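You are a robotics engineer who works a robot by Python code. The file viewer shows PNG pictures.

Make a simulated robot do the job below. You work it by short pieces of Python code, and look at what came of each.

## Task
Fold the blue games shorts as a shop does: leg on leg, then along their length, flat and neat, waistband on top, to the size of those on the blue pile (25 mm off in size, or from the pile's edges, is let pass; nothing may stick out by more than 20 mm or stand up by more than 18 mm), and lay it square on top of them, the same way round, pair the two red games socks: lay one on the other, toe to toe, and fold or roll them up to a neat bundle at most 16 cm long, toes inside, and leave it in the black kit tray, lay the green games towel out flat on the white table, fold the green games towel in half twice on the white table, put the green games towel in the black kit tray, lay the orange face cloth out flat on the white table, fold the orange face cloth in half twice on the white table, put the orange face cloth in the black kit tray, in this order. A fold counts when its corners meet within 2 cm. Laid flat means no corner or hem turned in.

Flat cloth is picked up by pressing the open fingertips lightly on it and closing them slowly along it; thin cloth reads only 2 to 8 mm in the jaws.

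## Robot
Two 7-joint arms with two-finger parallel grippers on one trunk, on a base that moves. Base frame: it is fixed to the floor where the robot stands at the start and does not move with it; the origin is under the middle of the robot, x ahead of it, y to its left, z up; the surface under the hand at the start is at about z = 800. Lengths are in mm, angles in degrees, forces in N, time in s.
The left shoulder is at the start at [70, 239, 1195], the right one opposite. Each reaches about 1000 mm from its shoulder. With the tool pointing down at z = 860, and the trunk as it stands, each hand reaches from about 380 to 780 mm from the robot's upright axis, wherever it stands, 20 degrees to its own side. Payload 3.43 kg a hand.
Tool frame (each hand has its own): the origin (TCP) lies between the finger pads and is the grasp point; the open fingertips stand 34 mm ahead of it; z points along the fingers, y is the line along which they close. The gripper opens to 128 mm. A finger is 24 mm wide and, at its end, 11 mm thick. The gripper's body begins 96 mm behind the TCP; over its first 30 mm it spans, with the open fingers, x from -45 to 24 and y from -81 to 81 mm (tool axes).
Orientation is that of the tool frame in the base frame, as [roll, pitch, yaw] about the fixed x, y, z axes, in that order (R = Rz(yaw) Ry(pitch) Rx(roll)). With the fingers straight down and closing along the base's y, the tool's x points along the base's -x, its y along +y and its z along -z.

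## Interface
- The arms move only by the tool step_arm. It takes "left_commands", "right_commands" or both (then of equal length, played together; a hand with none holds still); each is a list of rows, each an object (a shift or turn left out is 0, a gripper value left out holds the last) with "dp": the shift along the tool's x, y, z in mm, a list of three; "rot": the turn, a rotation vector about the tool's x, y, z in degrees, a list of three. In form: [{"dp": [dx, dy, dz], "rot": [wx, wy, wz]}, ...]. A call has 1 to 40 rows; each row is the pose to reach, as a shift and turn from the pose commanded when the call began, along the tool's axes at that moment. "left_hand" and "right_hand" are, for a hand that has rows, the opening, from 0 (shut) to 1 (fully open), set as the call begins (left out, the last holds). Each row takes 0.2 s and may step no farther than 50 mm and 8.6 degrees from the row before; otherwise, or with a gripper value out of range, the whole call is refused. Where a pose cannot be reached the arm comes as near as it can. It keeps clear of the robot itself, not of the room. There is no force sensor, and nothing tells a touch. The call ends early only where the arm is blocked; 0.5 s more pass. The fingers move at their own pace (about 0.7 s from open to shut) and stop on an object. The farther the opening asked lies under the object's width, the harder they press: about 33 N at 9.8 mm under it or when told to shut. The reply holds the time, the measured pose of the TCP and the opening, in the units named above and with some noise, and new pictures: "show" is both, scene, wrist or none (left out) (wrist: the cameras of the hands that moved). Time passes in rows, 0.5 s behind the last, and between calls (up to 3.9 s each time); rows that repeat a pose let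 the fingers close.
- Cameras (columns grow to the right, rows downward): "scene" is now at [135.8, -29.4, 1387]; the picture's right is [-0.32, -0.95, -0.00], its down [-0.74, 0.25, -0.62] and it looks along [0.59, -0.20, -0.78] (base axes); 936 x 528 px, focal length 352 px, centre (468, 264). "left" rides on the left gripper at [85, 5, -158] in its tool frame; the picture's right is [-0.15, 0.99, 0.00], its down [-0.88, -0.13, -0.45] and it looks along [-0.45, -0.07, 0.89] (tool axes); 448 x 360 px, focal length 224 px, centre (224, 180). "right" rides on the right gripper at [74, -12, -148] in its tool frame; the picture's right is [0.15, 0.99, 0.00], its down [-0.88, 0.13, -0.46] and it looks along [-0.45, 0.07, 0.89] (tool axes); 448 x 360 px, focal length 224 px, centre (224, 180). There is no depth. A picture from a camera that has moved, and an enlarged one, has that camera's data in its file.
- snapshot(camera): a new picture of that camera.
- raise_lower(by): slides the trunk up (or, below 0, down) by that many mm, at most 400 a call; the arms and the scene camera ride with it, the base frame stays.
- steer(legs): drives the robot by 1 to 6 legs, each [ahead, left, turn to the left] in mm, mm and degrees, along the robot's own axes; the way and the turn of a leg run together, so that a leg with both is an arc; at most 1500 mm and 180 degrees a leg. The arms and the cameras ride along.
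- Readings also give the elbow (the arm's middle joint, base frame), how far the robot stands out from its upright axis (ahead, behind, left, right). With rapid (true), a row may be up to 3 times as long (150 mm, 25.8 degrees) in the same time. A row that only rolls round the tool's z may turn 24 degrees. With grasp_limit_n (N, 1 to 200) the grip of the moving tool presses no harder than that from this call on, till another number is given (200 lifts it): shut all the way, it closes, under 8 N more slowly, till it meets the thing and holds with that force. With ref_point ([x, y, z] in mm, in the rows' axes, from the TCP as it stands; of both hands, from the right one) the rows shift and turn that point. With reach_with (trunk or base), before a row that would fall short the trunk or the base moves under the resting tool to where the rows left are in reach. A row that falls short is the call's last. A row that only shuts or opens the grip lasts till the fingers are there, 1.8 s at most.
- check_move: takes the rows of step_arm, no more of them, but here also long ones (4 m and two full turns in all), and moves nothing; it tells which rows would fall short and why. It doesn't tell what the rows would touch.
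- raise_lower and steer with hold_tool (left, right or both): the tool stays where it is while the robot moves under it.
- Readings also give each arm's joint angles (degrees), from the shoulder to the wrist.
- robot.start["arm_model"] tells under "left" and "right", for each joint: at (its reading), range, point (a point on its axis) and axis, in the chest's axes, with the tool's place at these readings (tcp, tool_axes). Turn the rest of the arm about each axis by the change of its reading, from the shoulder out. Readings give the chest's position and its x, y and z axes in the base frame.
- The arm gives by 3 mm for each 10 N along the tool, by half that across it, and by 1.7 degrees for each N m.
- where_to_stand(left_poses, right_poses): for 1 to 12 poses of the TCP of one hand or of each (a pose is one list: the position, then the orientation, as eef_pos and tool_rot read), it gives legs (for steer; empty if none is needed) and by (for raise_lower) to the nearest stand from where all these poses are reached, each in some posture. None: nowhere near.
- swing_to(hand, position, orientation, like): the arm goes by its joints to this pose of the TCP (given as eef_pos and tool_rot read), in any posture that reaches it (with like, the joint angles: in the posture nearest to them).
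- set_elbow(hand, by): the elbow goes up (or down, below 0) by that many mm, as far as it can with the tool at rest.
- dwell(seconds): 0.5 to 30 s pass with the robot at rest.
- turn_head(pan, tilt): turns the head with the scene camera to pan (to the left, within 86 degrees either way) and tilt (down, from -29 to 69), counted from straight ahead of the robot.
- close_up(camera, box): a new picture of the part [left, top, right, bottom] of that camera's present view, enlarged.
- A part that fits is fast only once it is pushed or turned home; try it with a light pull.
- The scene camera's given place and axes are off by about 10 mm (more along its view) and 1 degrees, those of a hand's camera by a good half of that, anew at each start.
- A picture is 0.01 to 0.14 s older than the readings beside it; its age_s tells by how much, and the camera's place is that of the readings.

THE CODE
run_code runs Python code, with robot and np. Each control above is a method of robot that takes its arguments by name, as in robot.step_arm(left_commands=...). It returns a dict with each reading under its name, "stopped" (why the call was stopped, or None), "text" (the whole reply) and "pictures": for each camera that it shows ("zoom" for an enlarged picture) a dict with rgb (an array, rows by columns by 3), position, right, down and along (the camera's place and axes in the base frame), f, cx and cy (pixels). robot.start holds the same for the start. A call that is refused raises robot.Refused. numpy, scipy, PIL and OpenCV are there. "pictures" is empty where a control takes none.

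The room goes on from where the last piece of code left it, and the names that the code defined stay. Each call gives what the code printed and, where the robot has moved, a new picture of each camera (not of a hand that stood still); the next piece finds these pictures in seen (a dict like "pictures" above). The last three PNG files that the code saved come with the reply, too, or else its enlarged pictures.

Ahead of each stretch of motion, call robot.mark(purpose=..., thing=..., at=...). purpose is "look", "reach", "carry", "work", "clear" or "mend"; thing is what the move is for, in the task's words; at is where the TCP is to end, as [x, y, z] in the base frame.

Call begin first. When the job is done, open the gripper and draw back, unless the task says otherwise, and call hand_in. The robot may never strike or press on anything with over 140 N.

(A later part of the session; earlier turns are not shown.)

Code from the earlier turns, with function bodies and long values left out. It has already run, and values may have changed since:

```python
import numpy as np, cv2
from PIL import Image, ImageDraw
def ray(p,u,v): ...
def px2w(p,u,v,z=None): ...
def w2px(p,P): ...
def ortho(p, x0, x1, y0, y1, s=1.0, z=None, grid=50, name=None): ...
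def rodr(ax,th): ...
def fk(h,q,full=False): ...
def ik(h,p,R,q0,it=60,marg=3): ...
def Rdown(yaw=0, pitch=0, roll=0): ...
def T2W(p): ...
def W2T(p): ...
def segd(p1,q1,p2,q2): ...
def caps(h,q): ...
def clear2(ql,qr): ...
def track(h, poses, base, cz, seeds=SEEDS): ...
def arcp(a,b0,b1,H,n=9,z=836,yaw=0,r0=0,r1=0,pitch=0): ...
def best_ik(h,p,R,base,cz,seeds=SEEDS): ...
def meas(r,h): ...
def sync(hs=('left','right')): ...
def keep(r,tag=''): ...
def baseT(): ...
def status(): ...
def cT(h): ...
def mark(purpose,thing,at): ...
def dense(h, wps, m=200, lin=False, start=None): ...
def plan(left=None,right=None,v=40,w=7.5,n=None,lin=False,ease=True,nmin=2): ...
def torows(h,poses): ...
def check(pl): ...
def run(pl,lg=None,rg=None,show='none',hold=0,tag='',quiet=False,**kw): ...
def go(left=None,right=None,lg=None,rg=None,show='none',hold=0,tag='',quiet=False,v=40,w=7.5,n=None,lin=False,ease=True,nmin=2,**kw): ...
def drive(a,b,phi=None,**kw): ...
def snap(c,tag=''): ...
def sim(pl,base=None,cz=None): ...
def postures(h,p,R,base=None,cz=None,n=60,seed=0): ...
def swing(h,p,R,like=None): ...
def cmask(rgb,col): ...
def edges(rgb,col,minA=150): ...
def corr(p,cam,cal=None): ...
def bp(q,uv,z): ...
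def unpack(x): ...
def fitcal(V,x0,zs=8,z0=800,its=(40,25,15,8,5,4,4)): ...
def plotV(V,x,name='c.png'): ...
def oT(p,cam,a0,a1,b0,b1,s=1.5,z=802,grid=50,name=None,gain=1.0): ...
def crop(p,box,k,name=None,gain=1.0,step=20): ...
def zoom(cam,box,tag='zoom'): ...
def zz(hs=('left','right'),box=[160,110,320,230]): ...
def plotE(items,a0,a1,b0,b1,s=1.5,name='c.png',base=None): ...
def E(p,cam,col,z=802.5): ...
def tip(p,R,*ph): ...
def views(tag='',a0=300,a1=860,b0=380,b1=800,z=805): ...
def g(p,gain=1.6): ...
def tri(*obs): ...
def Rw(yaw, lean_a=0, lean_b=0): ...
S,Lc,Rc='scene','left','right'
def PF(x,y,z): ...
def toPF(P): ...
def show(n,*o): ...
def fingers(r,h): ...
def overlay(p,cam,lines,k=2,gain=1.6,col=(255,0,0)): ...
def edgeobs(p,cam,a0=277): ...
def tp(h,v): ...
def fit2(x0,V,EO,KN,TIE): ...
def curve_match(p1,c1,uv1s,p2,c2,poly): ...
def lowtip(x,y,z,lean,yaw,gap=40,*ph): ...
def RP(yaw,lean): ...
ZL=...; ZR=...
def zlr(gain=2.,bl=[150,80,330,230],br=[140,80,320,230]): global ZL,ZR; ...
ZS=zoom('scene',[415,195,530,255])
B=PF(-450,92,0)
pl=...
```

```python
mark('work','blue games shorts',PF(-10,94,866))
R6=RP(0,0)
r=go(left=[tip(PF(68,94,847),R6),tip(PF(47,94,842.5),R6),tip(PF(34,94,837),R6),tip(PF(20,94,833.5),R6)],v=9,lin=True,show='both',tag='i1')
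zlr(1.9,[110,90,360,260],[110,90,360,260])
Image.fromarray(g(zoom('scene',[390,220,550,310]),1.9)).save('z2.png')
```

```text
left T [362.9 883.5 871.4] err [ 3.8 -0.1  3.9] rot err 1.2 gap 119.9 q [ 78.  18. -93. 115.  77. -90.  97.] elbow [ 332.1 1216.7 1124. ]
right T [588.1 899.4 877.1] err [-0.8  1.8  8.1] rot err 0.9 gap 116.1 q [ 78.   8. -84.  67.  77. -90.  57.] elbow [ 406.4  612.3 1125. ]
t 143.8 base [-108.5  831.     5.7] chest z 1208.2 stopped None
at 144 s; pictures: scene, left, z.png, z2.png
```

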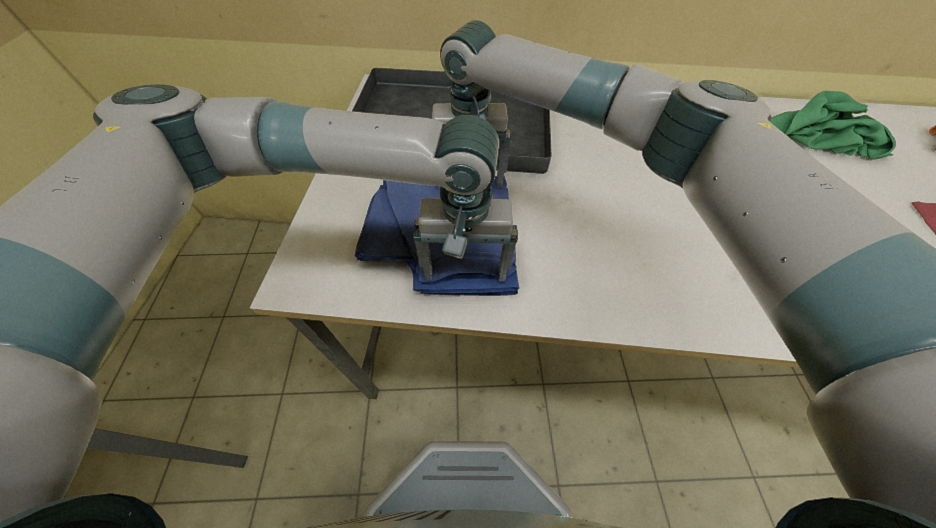

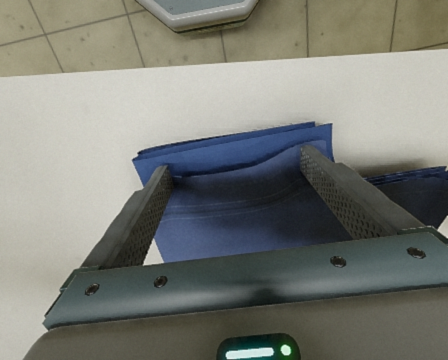

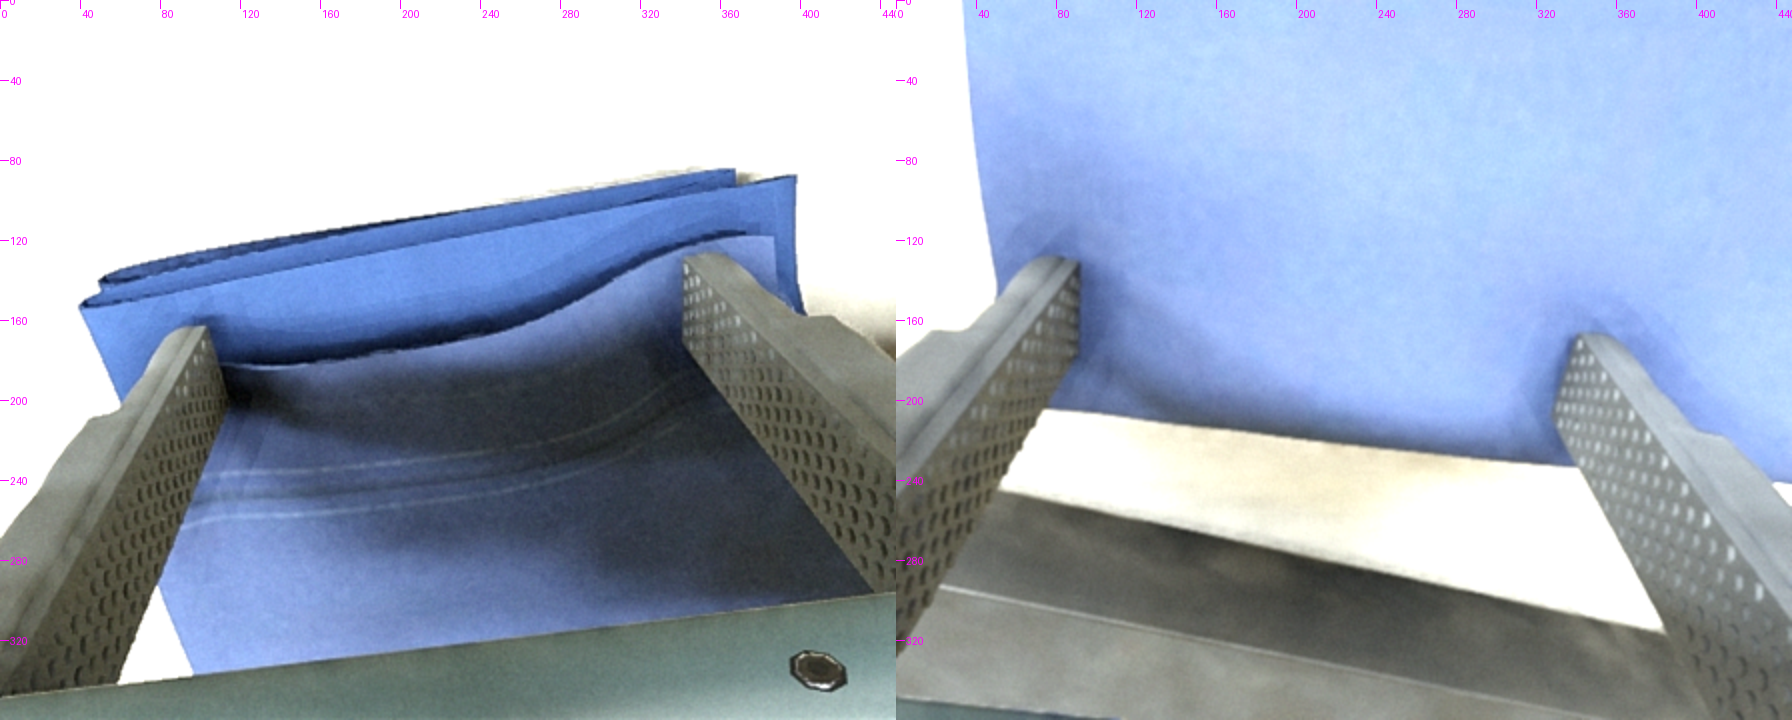

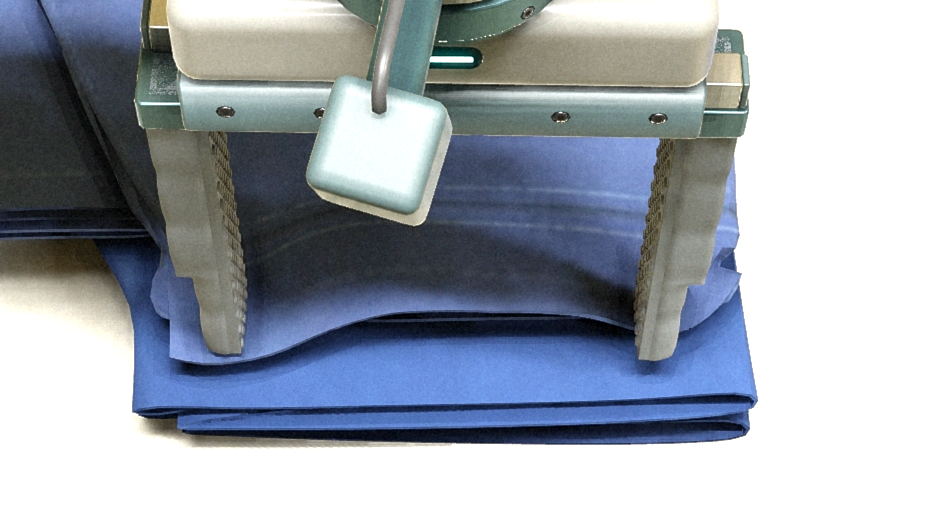

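```python
mark('clear','blue games shorts',PF(-10,130,950))
r=go(left=[tip(PF(18,94,862),R6,0.35),tip(PF(-30,150,925),RP(-20,12),1)],right=[tip(PF(250,84,870),R6,0.35),tip(PF(215,-20,935),RP(25,0),1)],n=7,show='both',tag='i2')
zlr(1.9,[60,90,330,300],[200,0,440,220])
ZS=zoom('scene',[345,160,535,305]); Image.fromarray(g(ZS,1.8)).save('z2.png')
```

```text
left T [297.4 933.2 957.4] err [ 0.9 -0.1 -0.9] rot err 0.2 gap 119.9 q [ 87.  24. -92. 139.  75. -95.  95.] elbow [ 324.4 1256.  1192. ]
right T [565.4 790.6 968.7] err [ 0.5 -0.  -0.3] rot err 0.1 gap 115.8 q [ 84.  24. -81.  86.  84. -96.  36.] elbow [ 400.   494.4 1175. ]
t 146.6 base [-108.6  831.     5.7] chest z 1213.3 stopped None
at 147 s; pictures: scene, right, left, z.png, z2.png
```

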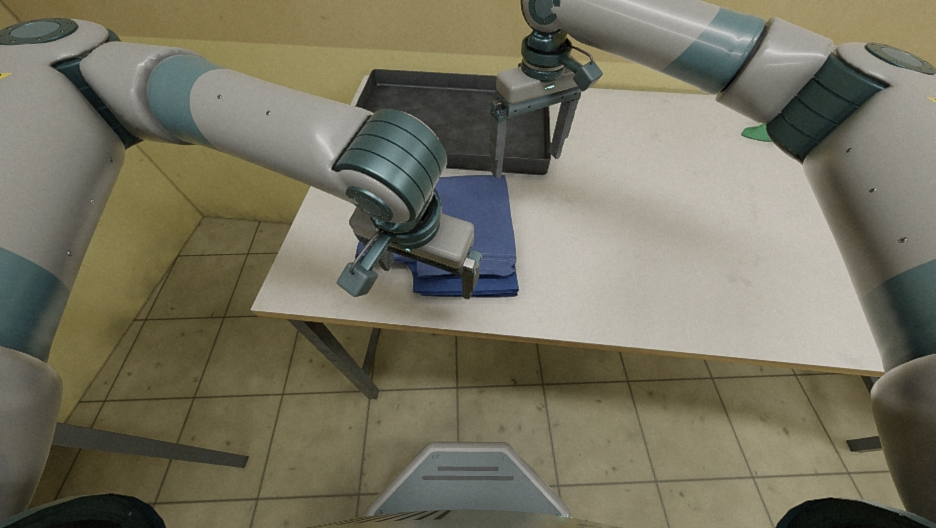

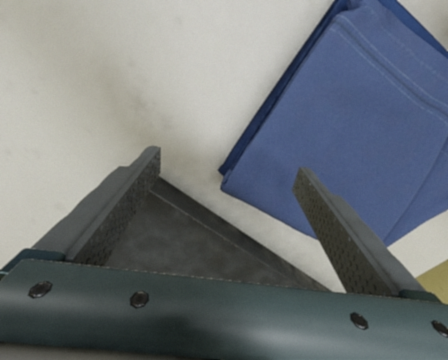

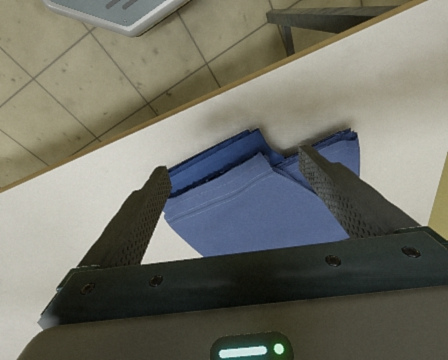

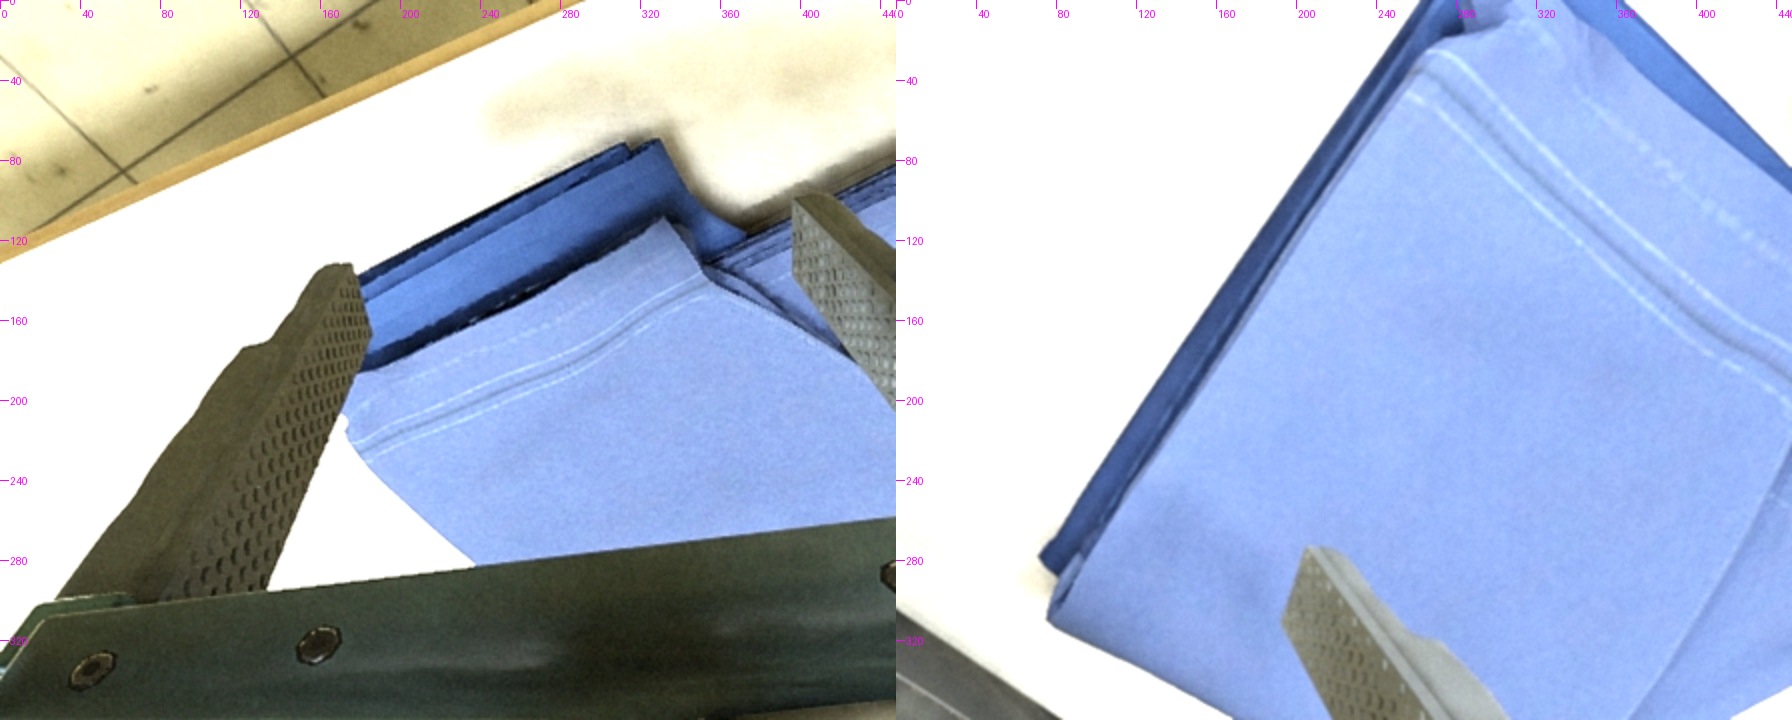

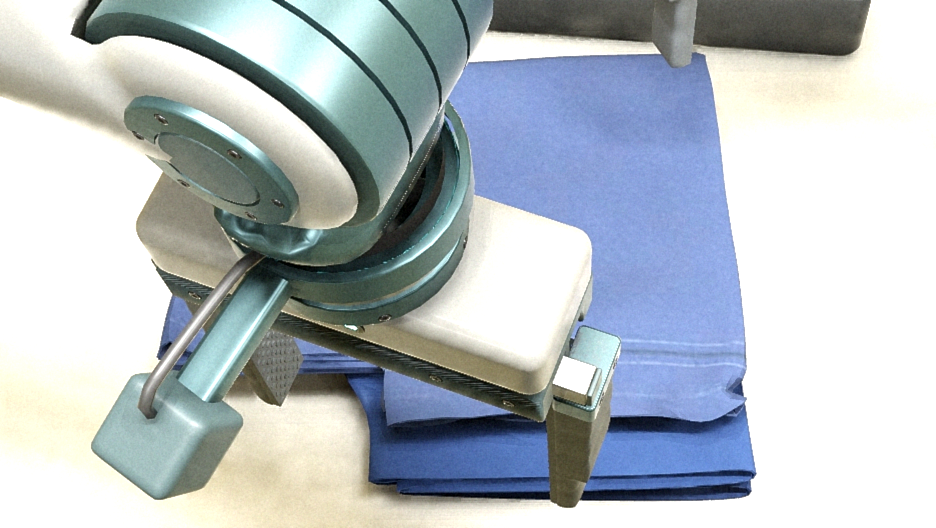

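```python
show('upper L corner',(ZS,S,(384,422)),(ZL,Lc,(332,108)))
show('seam R',(ZS,S,(745,352)),(ZL,Lc,(178,224)),(ZR,Rc,(262,30)))
show('far R',(ZS,S,(705,55)),(ZR,Rc,(77,310)))
curve_match(ZL,Lc,[(310,122),(280,138),(250,153),(220,168),(190,184)],ZS,S,[(384,422),(470,418),(550,415),(620,416),(680,421),(712,421),(740,402)])
zl=zoom('left',[155,135,295,225]); Image.fromarray(cv2.resize(g(zl,2.4),None,fx=2.5,fy=2.5,interpolation=cv2.INTER_CUBIC)).save('z.png')
zs=zoom('scene',[405,250,530,305]); Image.fromarray(g(zs,2.2)).save('z2.png')
```

```text
upper L corner [ 15.6 178.3] z 854.5 res 1.6
seam R [60.5  0.2] z 847.5 res 3.1
far R [274.5   9.8] z 854.0 res 0.4
(310, 122) [ 52.8 153.2] z 799.8 res 0.0
(280, 138) [ 62.1 117.9] z 787.7 res 0.0
(250, 153) [68.  80.1] z 779.2 res 0.0
(220, 168) [52.7 52.7] z 802.3 res 0.0
(190, 184) [25.  39.9] z 845.0 res 0.0
at 147 s; pictures: z.png, z2.png
```

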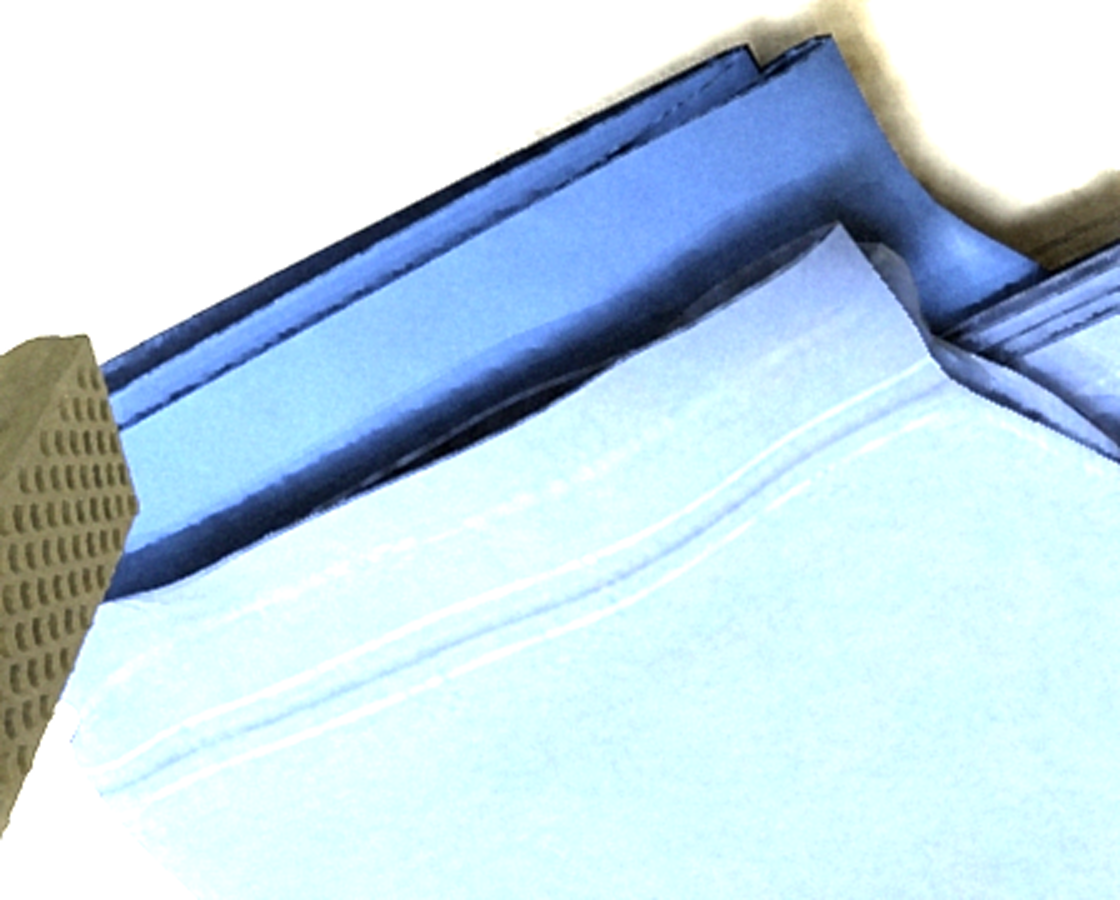

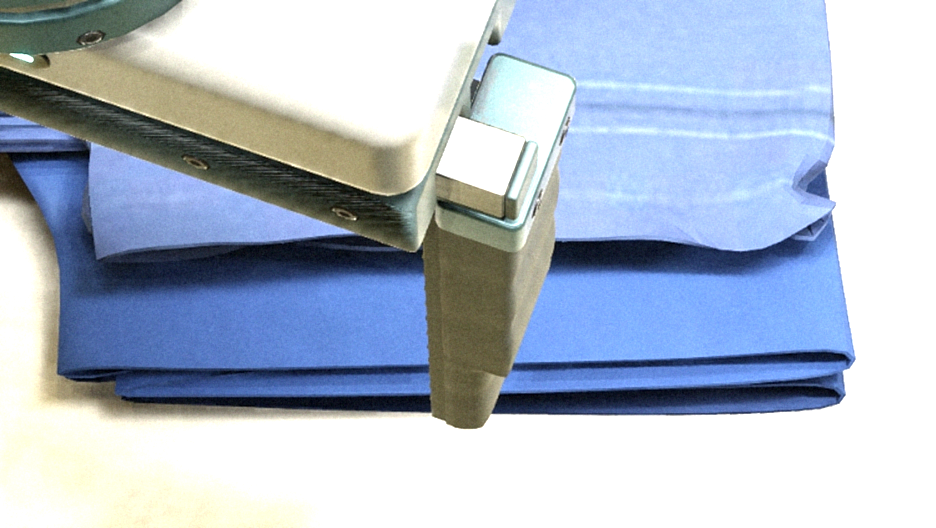

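```python
pl=plan(left=[tip(PF(60,250,915),RP(-65,5),0.5),tip(PF(120,270,875),RP(-90,0),0.8),tip(PF(120,270,823),RP(-90,0),1)],right=[tip(PF(120,10,925),RP(12,0),0.45),tip(PF(42,91,890),RP(0,0),0.8),tip(PF(42,91,837),RP(0,0),1)],v=40,w=8)
print(len(pl['left'])); sim(pl); c=check(pl)
if 'short' not in c['text']:
    mark('work','blue games shorts',PF(42,91,871))
    r=run(pl,lg=70,rg=116,show='both',tag='j0')
    zlr(1.9,[110,130,300,280],[110,90,360,260])
```

```text
14
left ik err 0.4 q end [ 83.  38. -99. 105.  81. -79. -21.]
right ik err 0.5 q end [ 73.  17. -87. 109.  74. -94.  91.]
clear [ 34.3 138.3]
every row is in reach
left T [ 440.5 1068.8  869.2] err [ 0.3 -0.2 12.2] rot err 0.1 gap 70.2 q [ 83.  38. -98. 106.  81. -80. -21.] elbow [ 261.4 1350.4 1168. ]
right T [379.5 883.4 874.3] err [-1.8  0.5  3.3] rot err 0.5 gap 115.8 q [ 73.  17. -86. 110.  74. -94.  92.] elbow [ 394.1  544.4 1093. ]
t 149.7 base [-108.6  831.     5.7] chest z 1214.2 stopped None
at 150 s; pictures: scene, right, left, z.png
```

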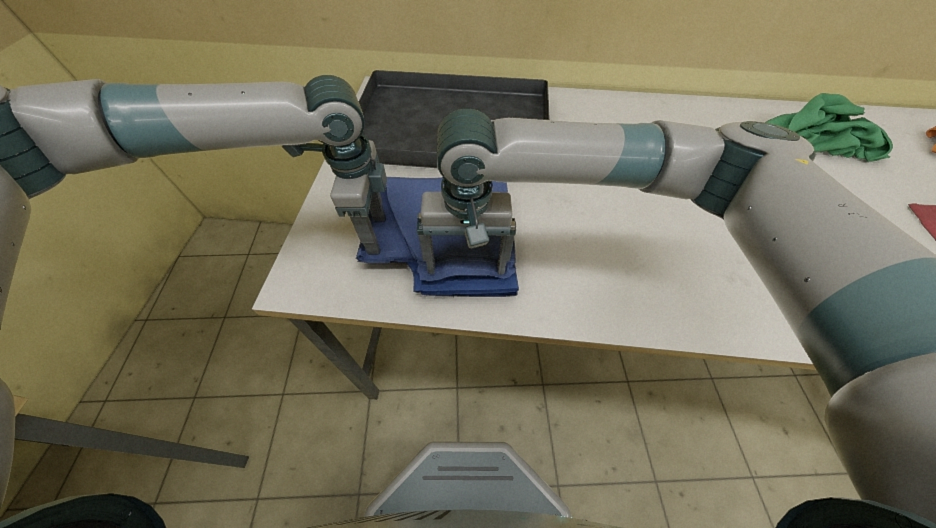

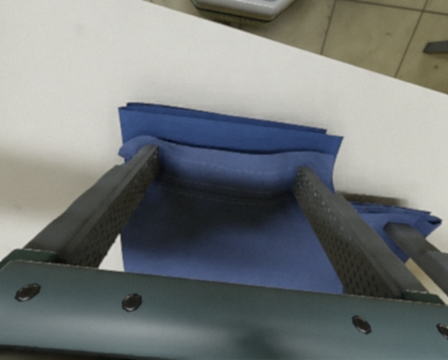

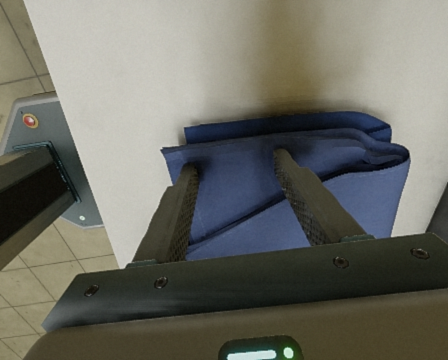

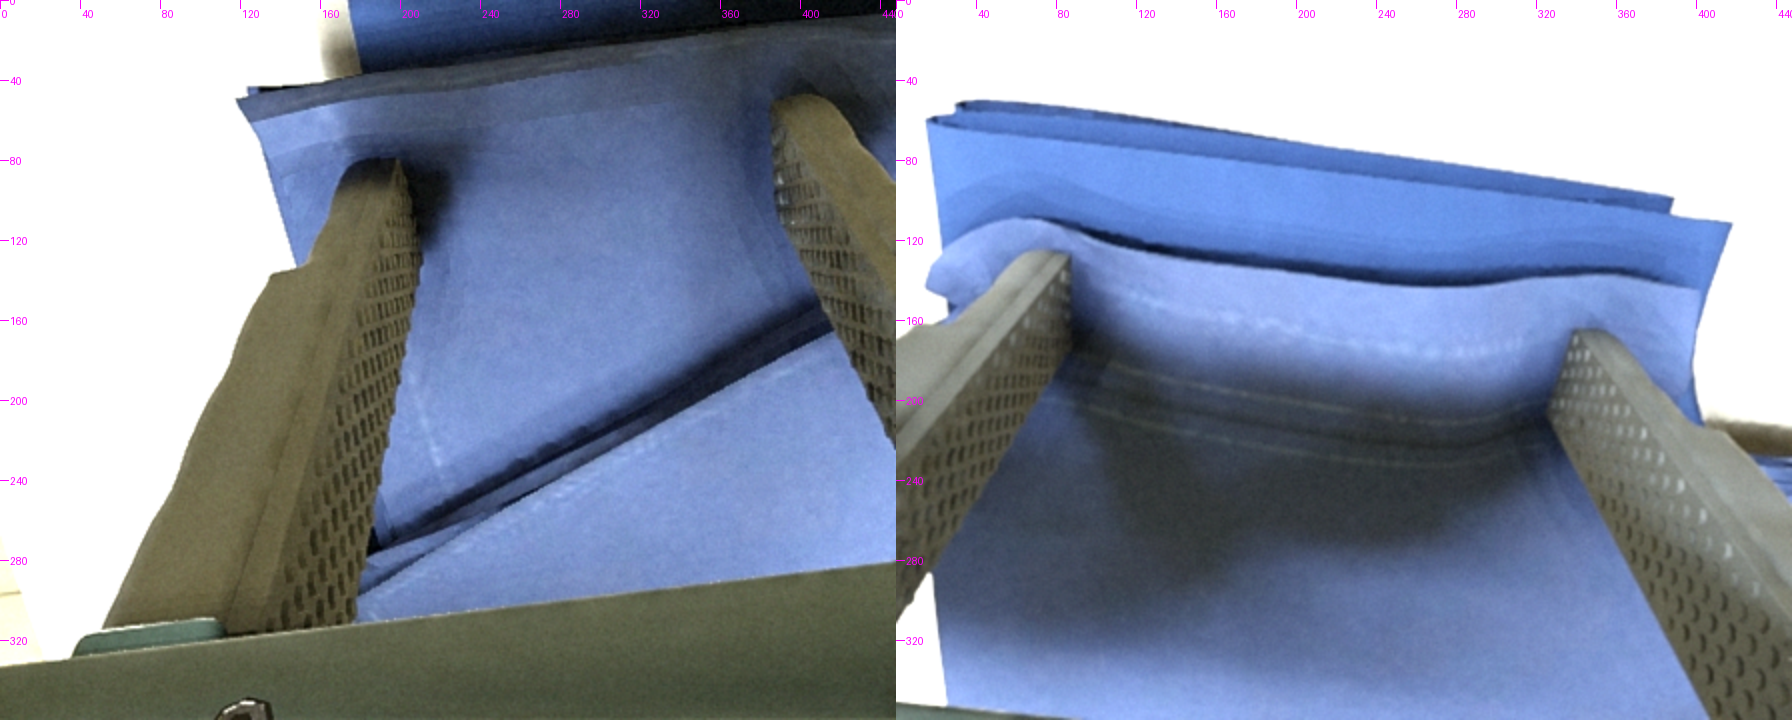

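```python
mark('work','blue games shorts',PF(24,91,870))
r=go(left=[tip(PF(120,270,831),RP(-90,0),0.3),tip(PF(120,270,831),RP(-90,0),1)],right=[tip(PF(39,91,836.5),RP(0,0),0.3),tip(PF(22,91,836),RP(0,0),1)],n=4,ease=False,show='both',tag='j1')
zlr(1.9,[130,100,440,280],[110,90,360,260])
ZS=zoom('scene',[345,160,535,305]); Image.fromarray(g(ZS,1.8)).save('z2.png')
```

```text
left T [ 440.6 1068.8  869.6] err [ 0.5 -0.3  4.6] rot err 0.1 gap 70.2 q [ 83.  39. -97. 107.  81. -80. -20.] elbow [ 261.4 1350.4 1168. ]
right T [363.5 881.6 872.7] err [2.1 0.8 2.7] rot err 1.1 gap 115.8 q [ 72.  17. -86. 114.  73. -95.  95.] elbow [ 392.1  541.3 1088. ]
t 151.0 base [-108.5  831.     5.7] chest z 1213.4 stopped None
at 151 s; pictures: scene, right, z.png, z2.png
```

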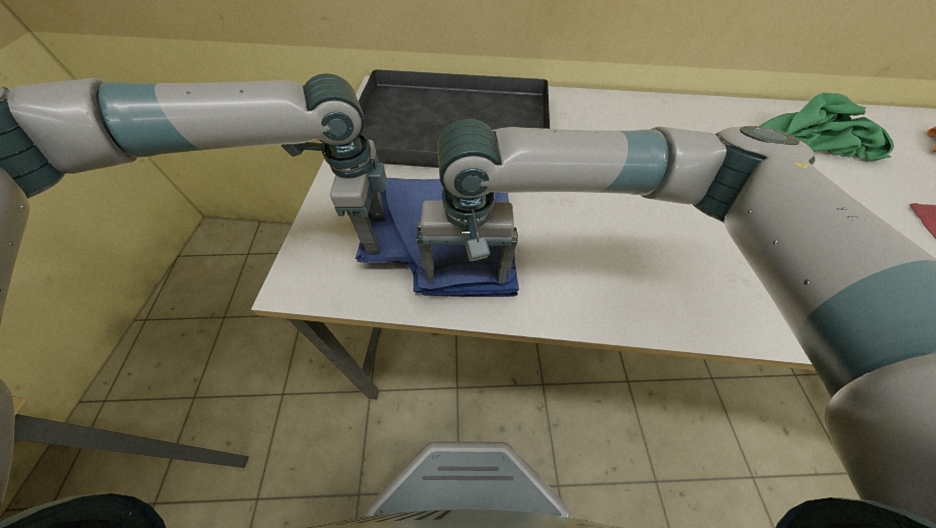

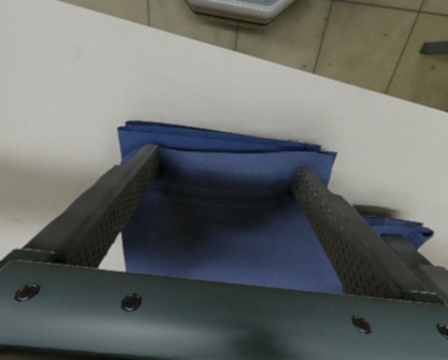

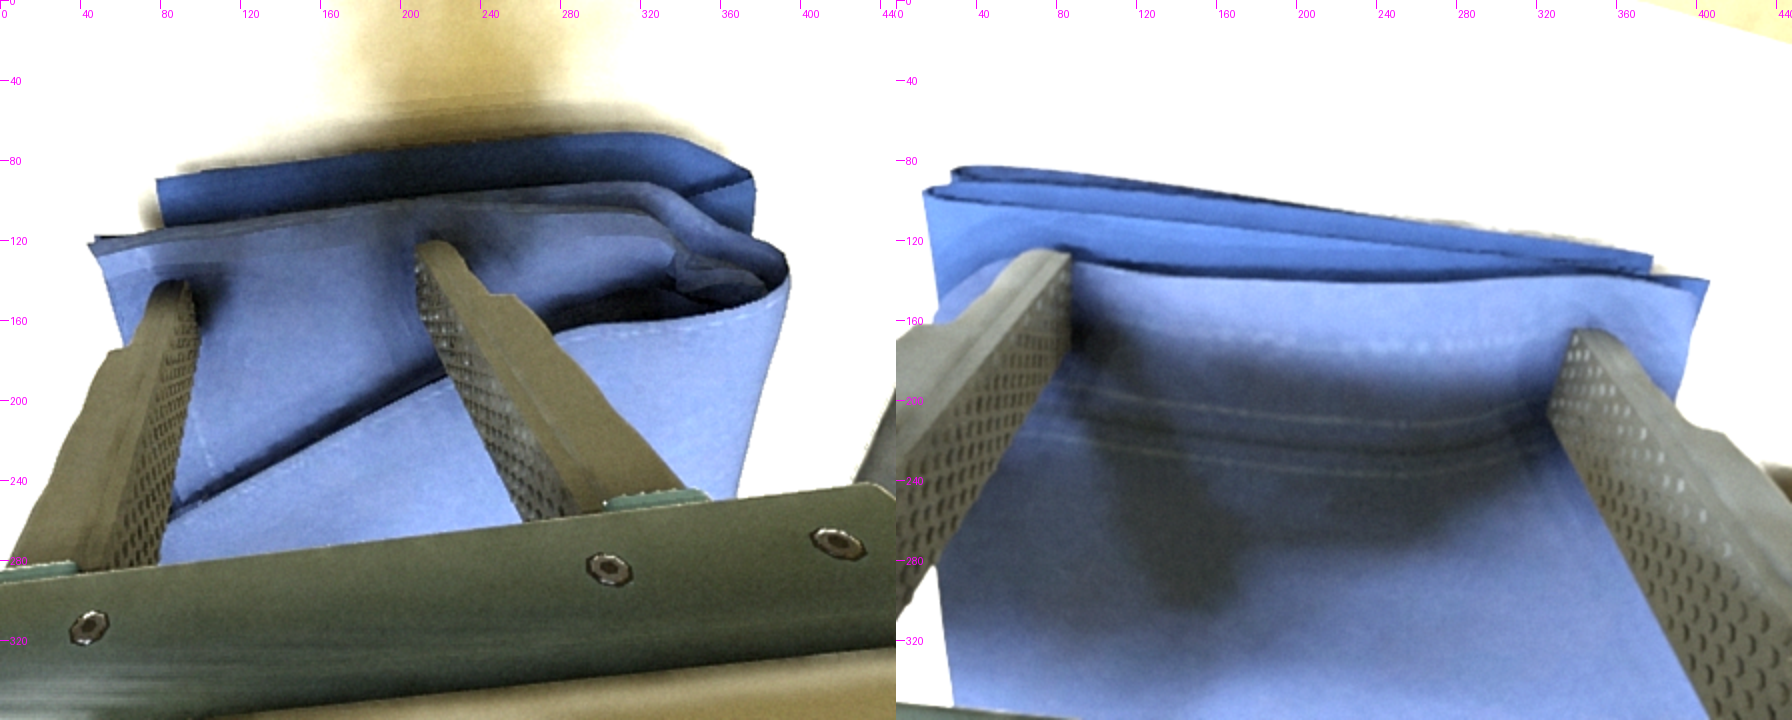

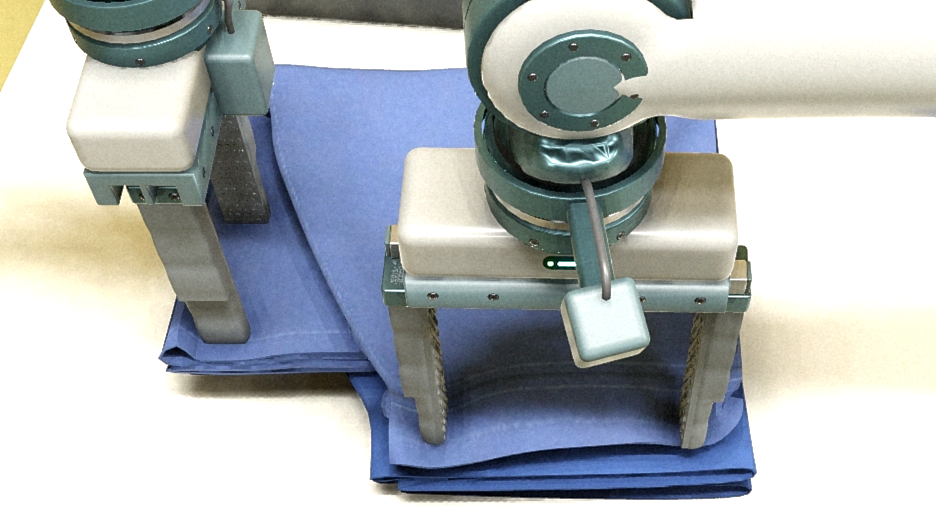

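```python
pl=plan(left=[tip(PF(125,268,880),RP(-85,0),0.15),tip(PF(246,198,890),RP(-5,0),0.8),tip(PF(248,196,836),RP(0,0),1)],v=40,w=8.3)
print(len(pl['left'])); sim(pl); c=check(pl)
if 'short' not in c['text']:
    mark('work','blue games shorts',PF(248,196,870))
    r=run(pl,lg=112,hold=1,show='both',tag='j2')
```

```text
17
left ik err 0.5 q end [ 82.  20. -94.  73.  85. -82.  54.]
clear [ 33.7 199.4]
every row is in reach
left T [ 575.6 1007.9  874.8] err [ 0.5 -1.   4.8] rot err 0.7 gap 112.1 q [ 83.  21. -95.  76.  86. -81.  55.] elbow [ 328.2 1240.2 1164. ]
right T [362.3 881.4 872.6] err [0.9 0.6 2.6] rot err 0.9 gap 115.8 q [ 72.  17. -86. 114.  73. -95.  96.] elbow [ 391.8  542.3 1088. ]
t 155.0 base [-108.6  831.     5.7] chest z 1213.7 stopped None
at 155 s; pictures: scene, left
```

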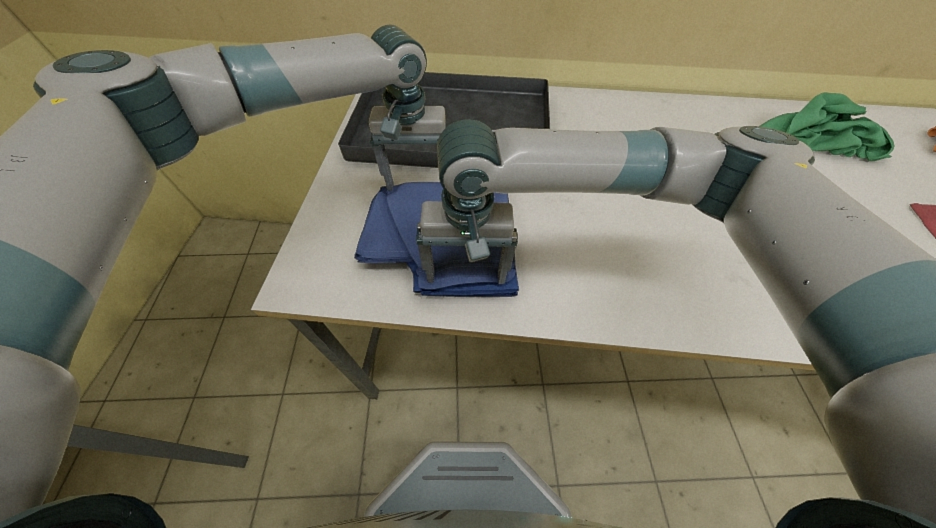

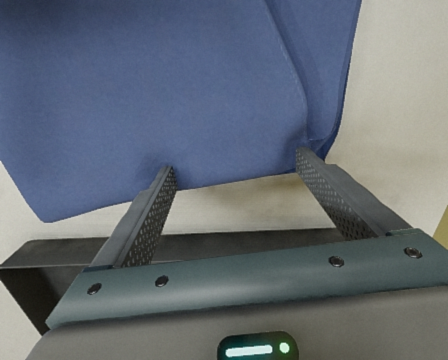

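```python
pl=plan(left=[tip(PF(248,198,875),RP(0,0),0.2),tip(PF(130,350,935),RP(-70,0),1)],right=[tip(PF(22,91,875),RP(0,0),0.2),tip(PF(90,-90,925),RP(70,0),1)],v=42,w=8.3)
c=check(pl)
if 'short' not in c['text']:
    mark('clear','blue games shorts',PF(130,350,969))
    r=run(pl,show='both',tag='j3')
    zlr(1.9,[90,130,380,290],[80,140,330,300])
    ZS=zoom('scene',[345,160,535,305]); crop(ZS,(120,0,820,528),2,'z2.png',1.8,40)
```

```text
every row is in reach
left T [ 442.7 1149.9  967.8] err [ 1.   0.2 -1.2] rot err 0.2 gap 112.1 q [ 91.  48. -93. 108.  90. -88. -10.] elbow [ 213.4 1401.3 1219. ]
right T [448.4 708.5 958.7] err [ 0.4  0.6 -0.3] rot err 0.2 gap 115.8 q [ 82.  40. -82. 115.  85. -95.   4.] elbow [ 354.9  382.2 1172. ]
t 158.2 base [-108.6  831.     5.7] chest z 1213.4 stopped None
at 158 s; pictures: scene, right, left, z.png, z2.png
```

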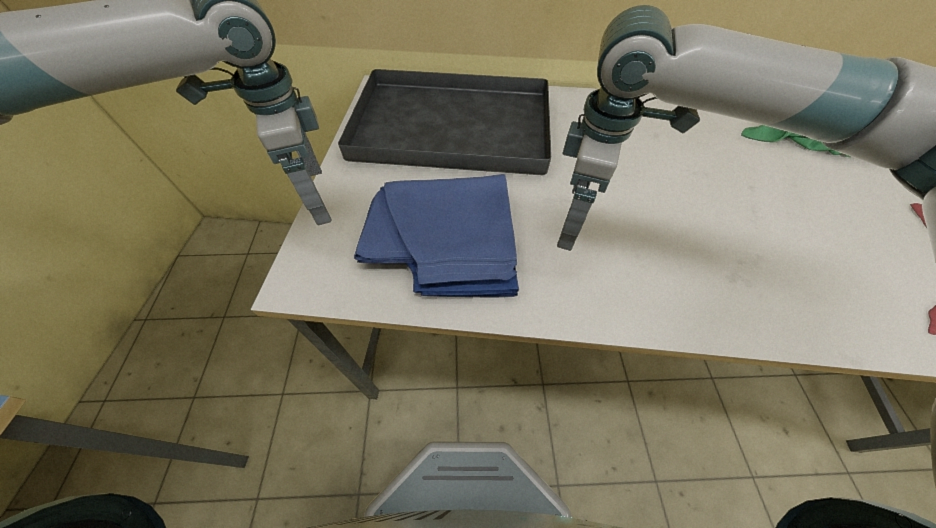

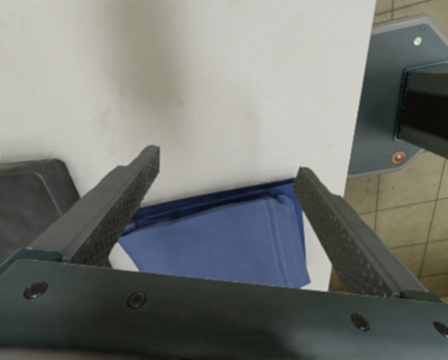

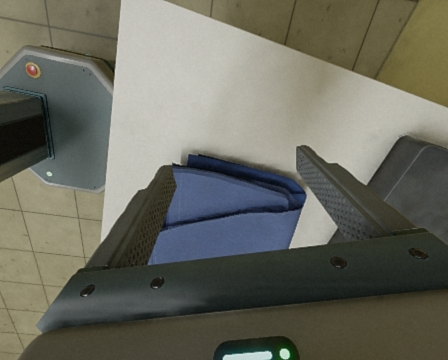

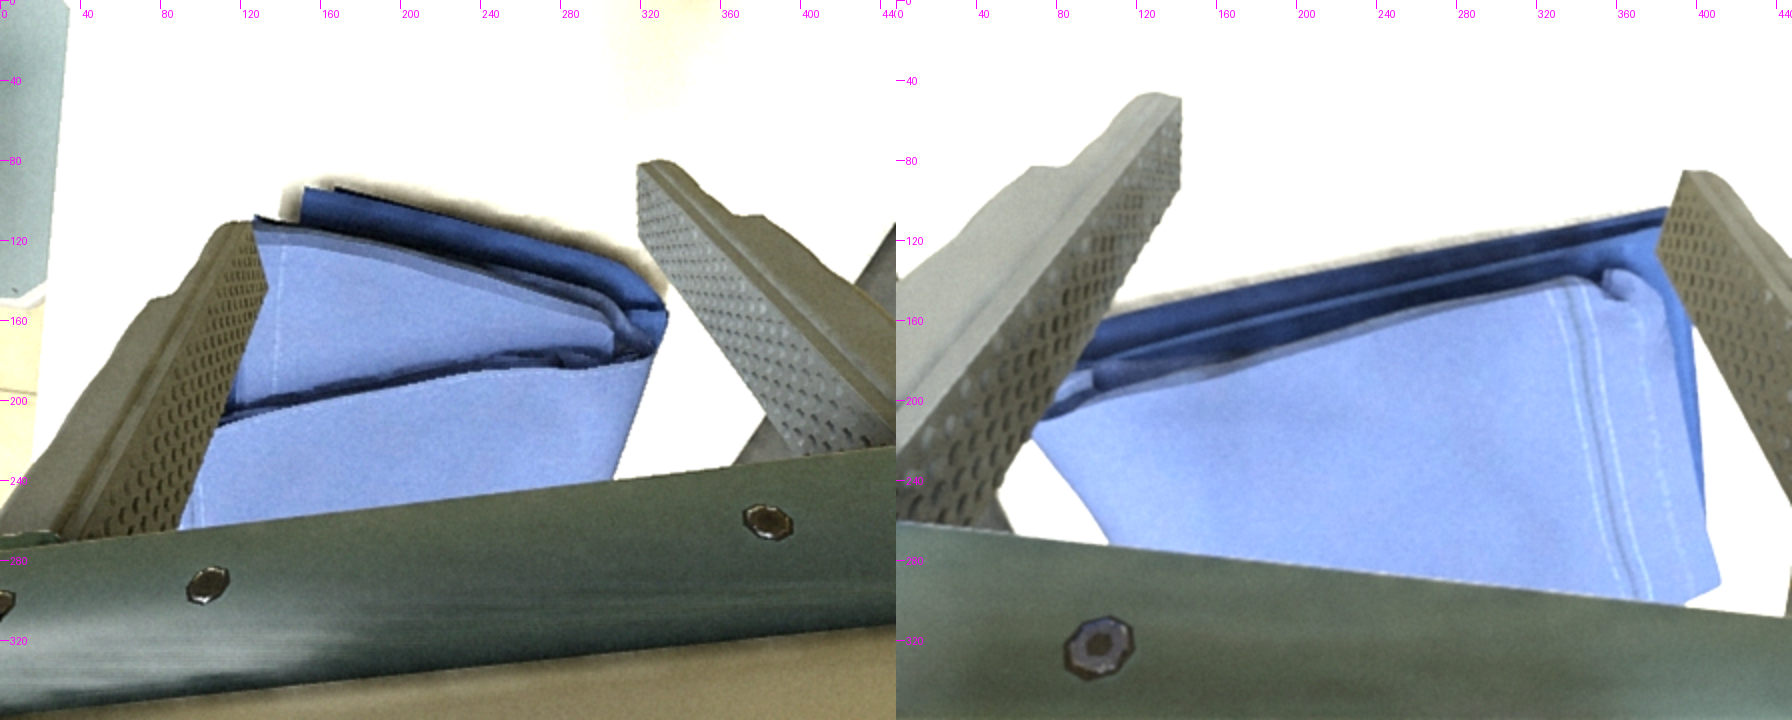

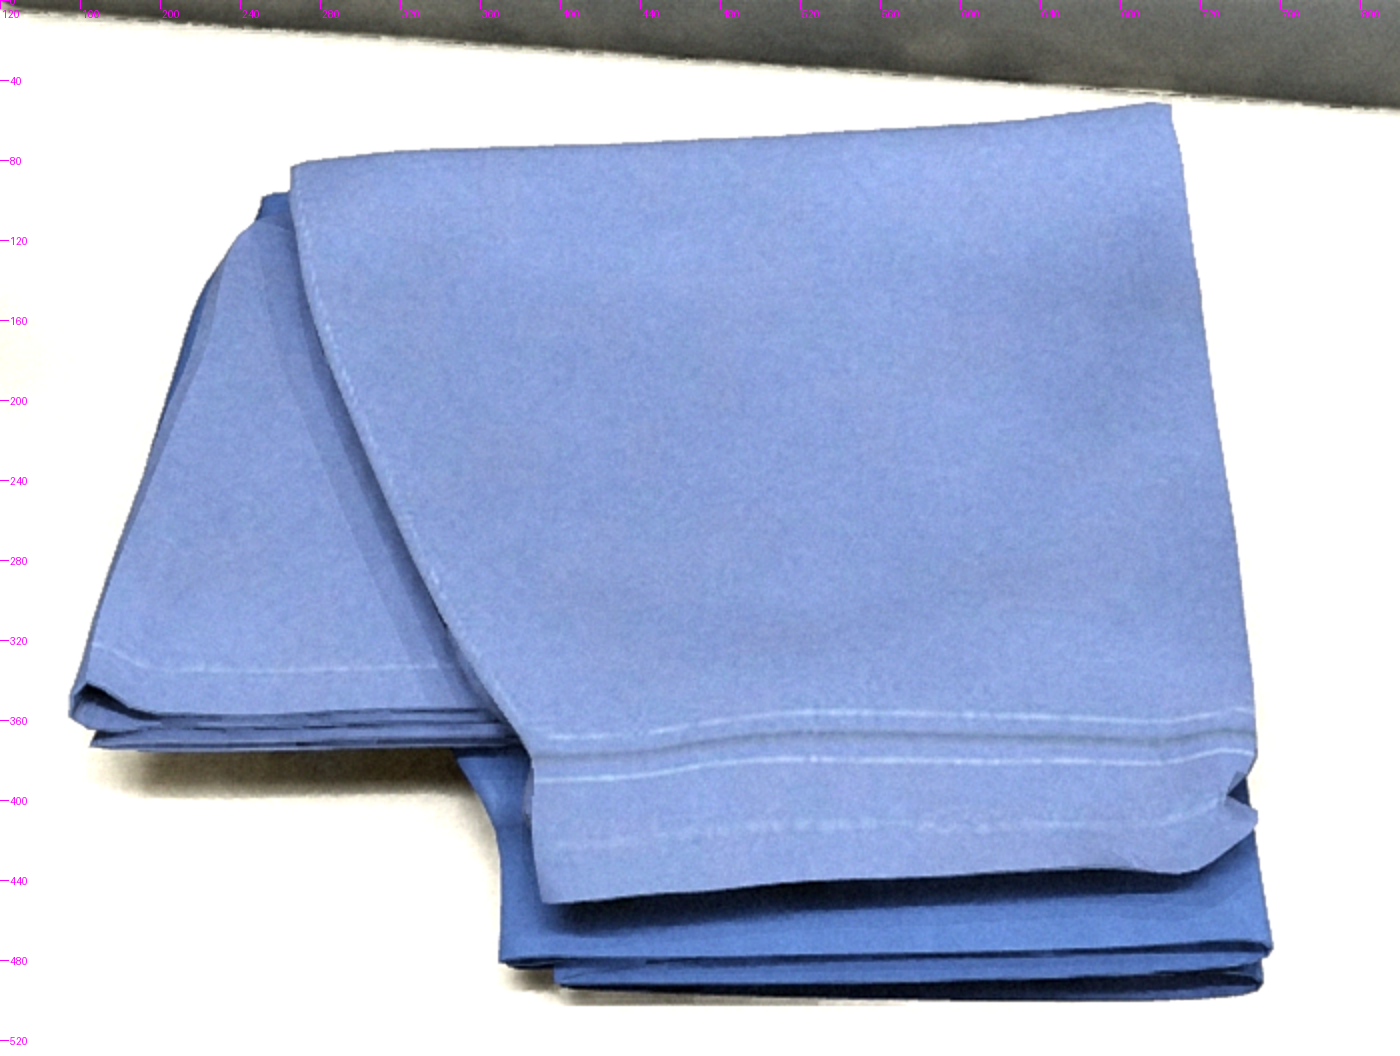

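```python
show('waist L',(ZS,S,(390,451)),(ZR,Rc,(412,291)))
show('waist R tip',(ZS,S,(748,406)),(ZR,Rc,(358,135)))
show('seam R',(ZS,S,(747,366)),(ZR,Rc,(336,139)))
show('far R',(ZS,S,(705,53)),(ZR,Rc,(68,210)))
show('far L',(ZS,S,(266,84)),(ZL,Lc,(326,176)))
show('hem L low',(ZS,S,(165,372)),(ZL,Lc,(128,108)))
show('hem L top',(ZS,S,(156,350)),(ZL,Lc,(127,113)))
print('band front edge'); curve_match(ZR,Rc,[(383,150),(388,175),(394,210),(402,250)],ZS,S,[(390,451),(470,446),(520,441),(600,436),(680,433),(708,436),(748,410)])
print('seam'); curve_match(ZR,Rc,[(346,160),(352,200),(360,250),(369,290)],ZS,S,[(386,378),(430,378),(470,372),(520,365),(600,367),(700,372),(747,366)])
print('left edge of top'); curve_match(ZL,Lc,[(300,183),(260,184),(220,189),(170,200),(120,210)],ZS,S,[(266,84),(268,120),(276,160),(295,205),(320,255),(342,305),(360,338),(384,372)])
print('right edge'); curve_match(ZR,Rc,[(100,200),(150,190),(200,175),(250,158),(300,146)],ZS,S,[(705,53),(712,100),(722,165),(732,240),(742,320),(747,366)])
```

```text
waist L [  3.6 175.1] z 847.4 res 1.6
waist R tip [35.9 -0.1] z 841.2 res 0.1
seam R [54.3 -1.6] z 846.9 res 2.0
far R [264.5  11. ] z 863.3 res 0.8
far L [254.8 270.6] z 845.8 res 1.5
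hem L low [ 59.  298.2] z 834.3 res 0.2
hem L top [ 61.5 299.7] z 849.7 res 1.0
band front edge
(383, 150) [21.1  8.6] z 853.2 res 0.0
(388, 175) [17.  37.7] z 845.8 res 0.1
(394, 210) [14.4 73.1] z 847.0 res 0.1
(402, 250) [ 10.  117.9] z 848.3 res 0.0
seam
(346, 160) [48.7 10.5] z 855.6 res 0.0
(352, 200) [47.8 48.6] z 855.6 res 0.0
(360, 250) [46.8 98.3] z 860.0 res 0.0
(369, 290) [ 42.7 152.7] z 856.5 res 0.0
left edge of top
(300, 183) [227.7 263.9] z 854.0 res 0.0
(260, 184) [191.5 254.8] z 853.3 res 0.0
(220, 189) [156.5 238.9] z 849.3 res 0.1
(170, 200) [111.4 216.9] z 850.2 res 0.1
(120, 210) [ 64.1 191.3] z 846.1 res 0.0
right edge
(100, 200) [238.4   8.9] z 859.1 res 0.0
(150, 190) [197.2   6.7] z 859.4 res 0.0
(200, 175) [158.   4.] z 854.4 res 0.0
(250, 158) [118.8   1.2] z 846.5 res 0.1
(300, 146) [80.1 -0.5] z 844.1 res 0.0
at 158 s; pictures: none, as the robot has not moved
```

```python
pl=plan(left=[tip(PF(48,110,895),RP(-15,0),0.72),tip(PF(44,95,836.5),RP(-10,0),1)],right=[tip(PF(220,14,895),RP(88,0),0.72),tip(PF(224,19,840),RP(90,0),1)],v=42,w=8.3)
sim(pl); c=check(pl)
if 'short' not in c['text']:
    mark('work','blue games shorts',PF(224,19,874))
    r=run(pl,lg=44,rg=52,hold=1,tag='k0')
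    mark('clear','blue games shorts',PF(120,-40,1000))
    r=go(left=[tip(PF(44,97,880),RP(-10,0),0.3),tip(PF(30,290,975),RP(-35,5),1)],right=[tip(PF(224,17,885),RP(90,0),0.3),tip(PF(110,-50,975),RP(60,0),1)],v=45,w=8.3,show='both',tag='k1')
    zlr(1.9,[130,100,400,290],[110,110,350,300])
    ZS=zoom('scene',[345,160,535,305]); crop(ZS,(120,0,820,528),2,'z2.png',1.8,40)
```

```text
left ik err 0.4 q end [ 82.  18. -97. 110.  79. -83.  83.]
right ik err 0.4 q end [ 78.  18. -87.  77.  80. -87. -31.]
clear [ 44.6 228.4]
every row is in reach
left T [384.2 885.6 873.6] err [ 1.4 -1.5  3.1] rot err 0.5 gap 43.5 q [ 82.  18. -97. 111.  79. -84.  84.] elbow [ 335.8 1218.3 1152. ]
right T [570.4 830.5 878.2] err [0.6 0.2 4.2] rot err 0.4 gap 52.1 q [ 79.  18. -87.  79.  79. -88. -30.] elbow [ 403.5  535.4 1136. ]
t 162.2 base [-108.6  831.     5.7] chest z 1214.2 stopped None
left T [ 346.3 1079.  1008.2] err [ 0.7 -0.3 -0.7] rot err 0.2 gap 43.7 q [ 95.  47. -90. 131.  90. -90.  48.] elbow [ 216.4 1397.1 1241. ]
right T [ 463.9  750.1 1008.9] err [ 0.3  0.4 -0.1] rot err 0.1 gap 52.4 q [ 87.  34. -81. 110.  90. -98.  16.] elbow [ 378.6  424.6 1200. ]
t 165.2 base [-108.6  831.     5.7] chest z 1213.1 stopped None
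at 165 s; pictures: scene, right, left, z.png, z2.png
```

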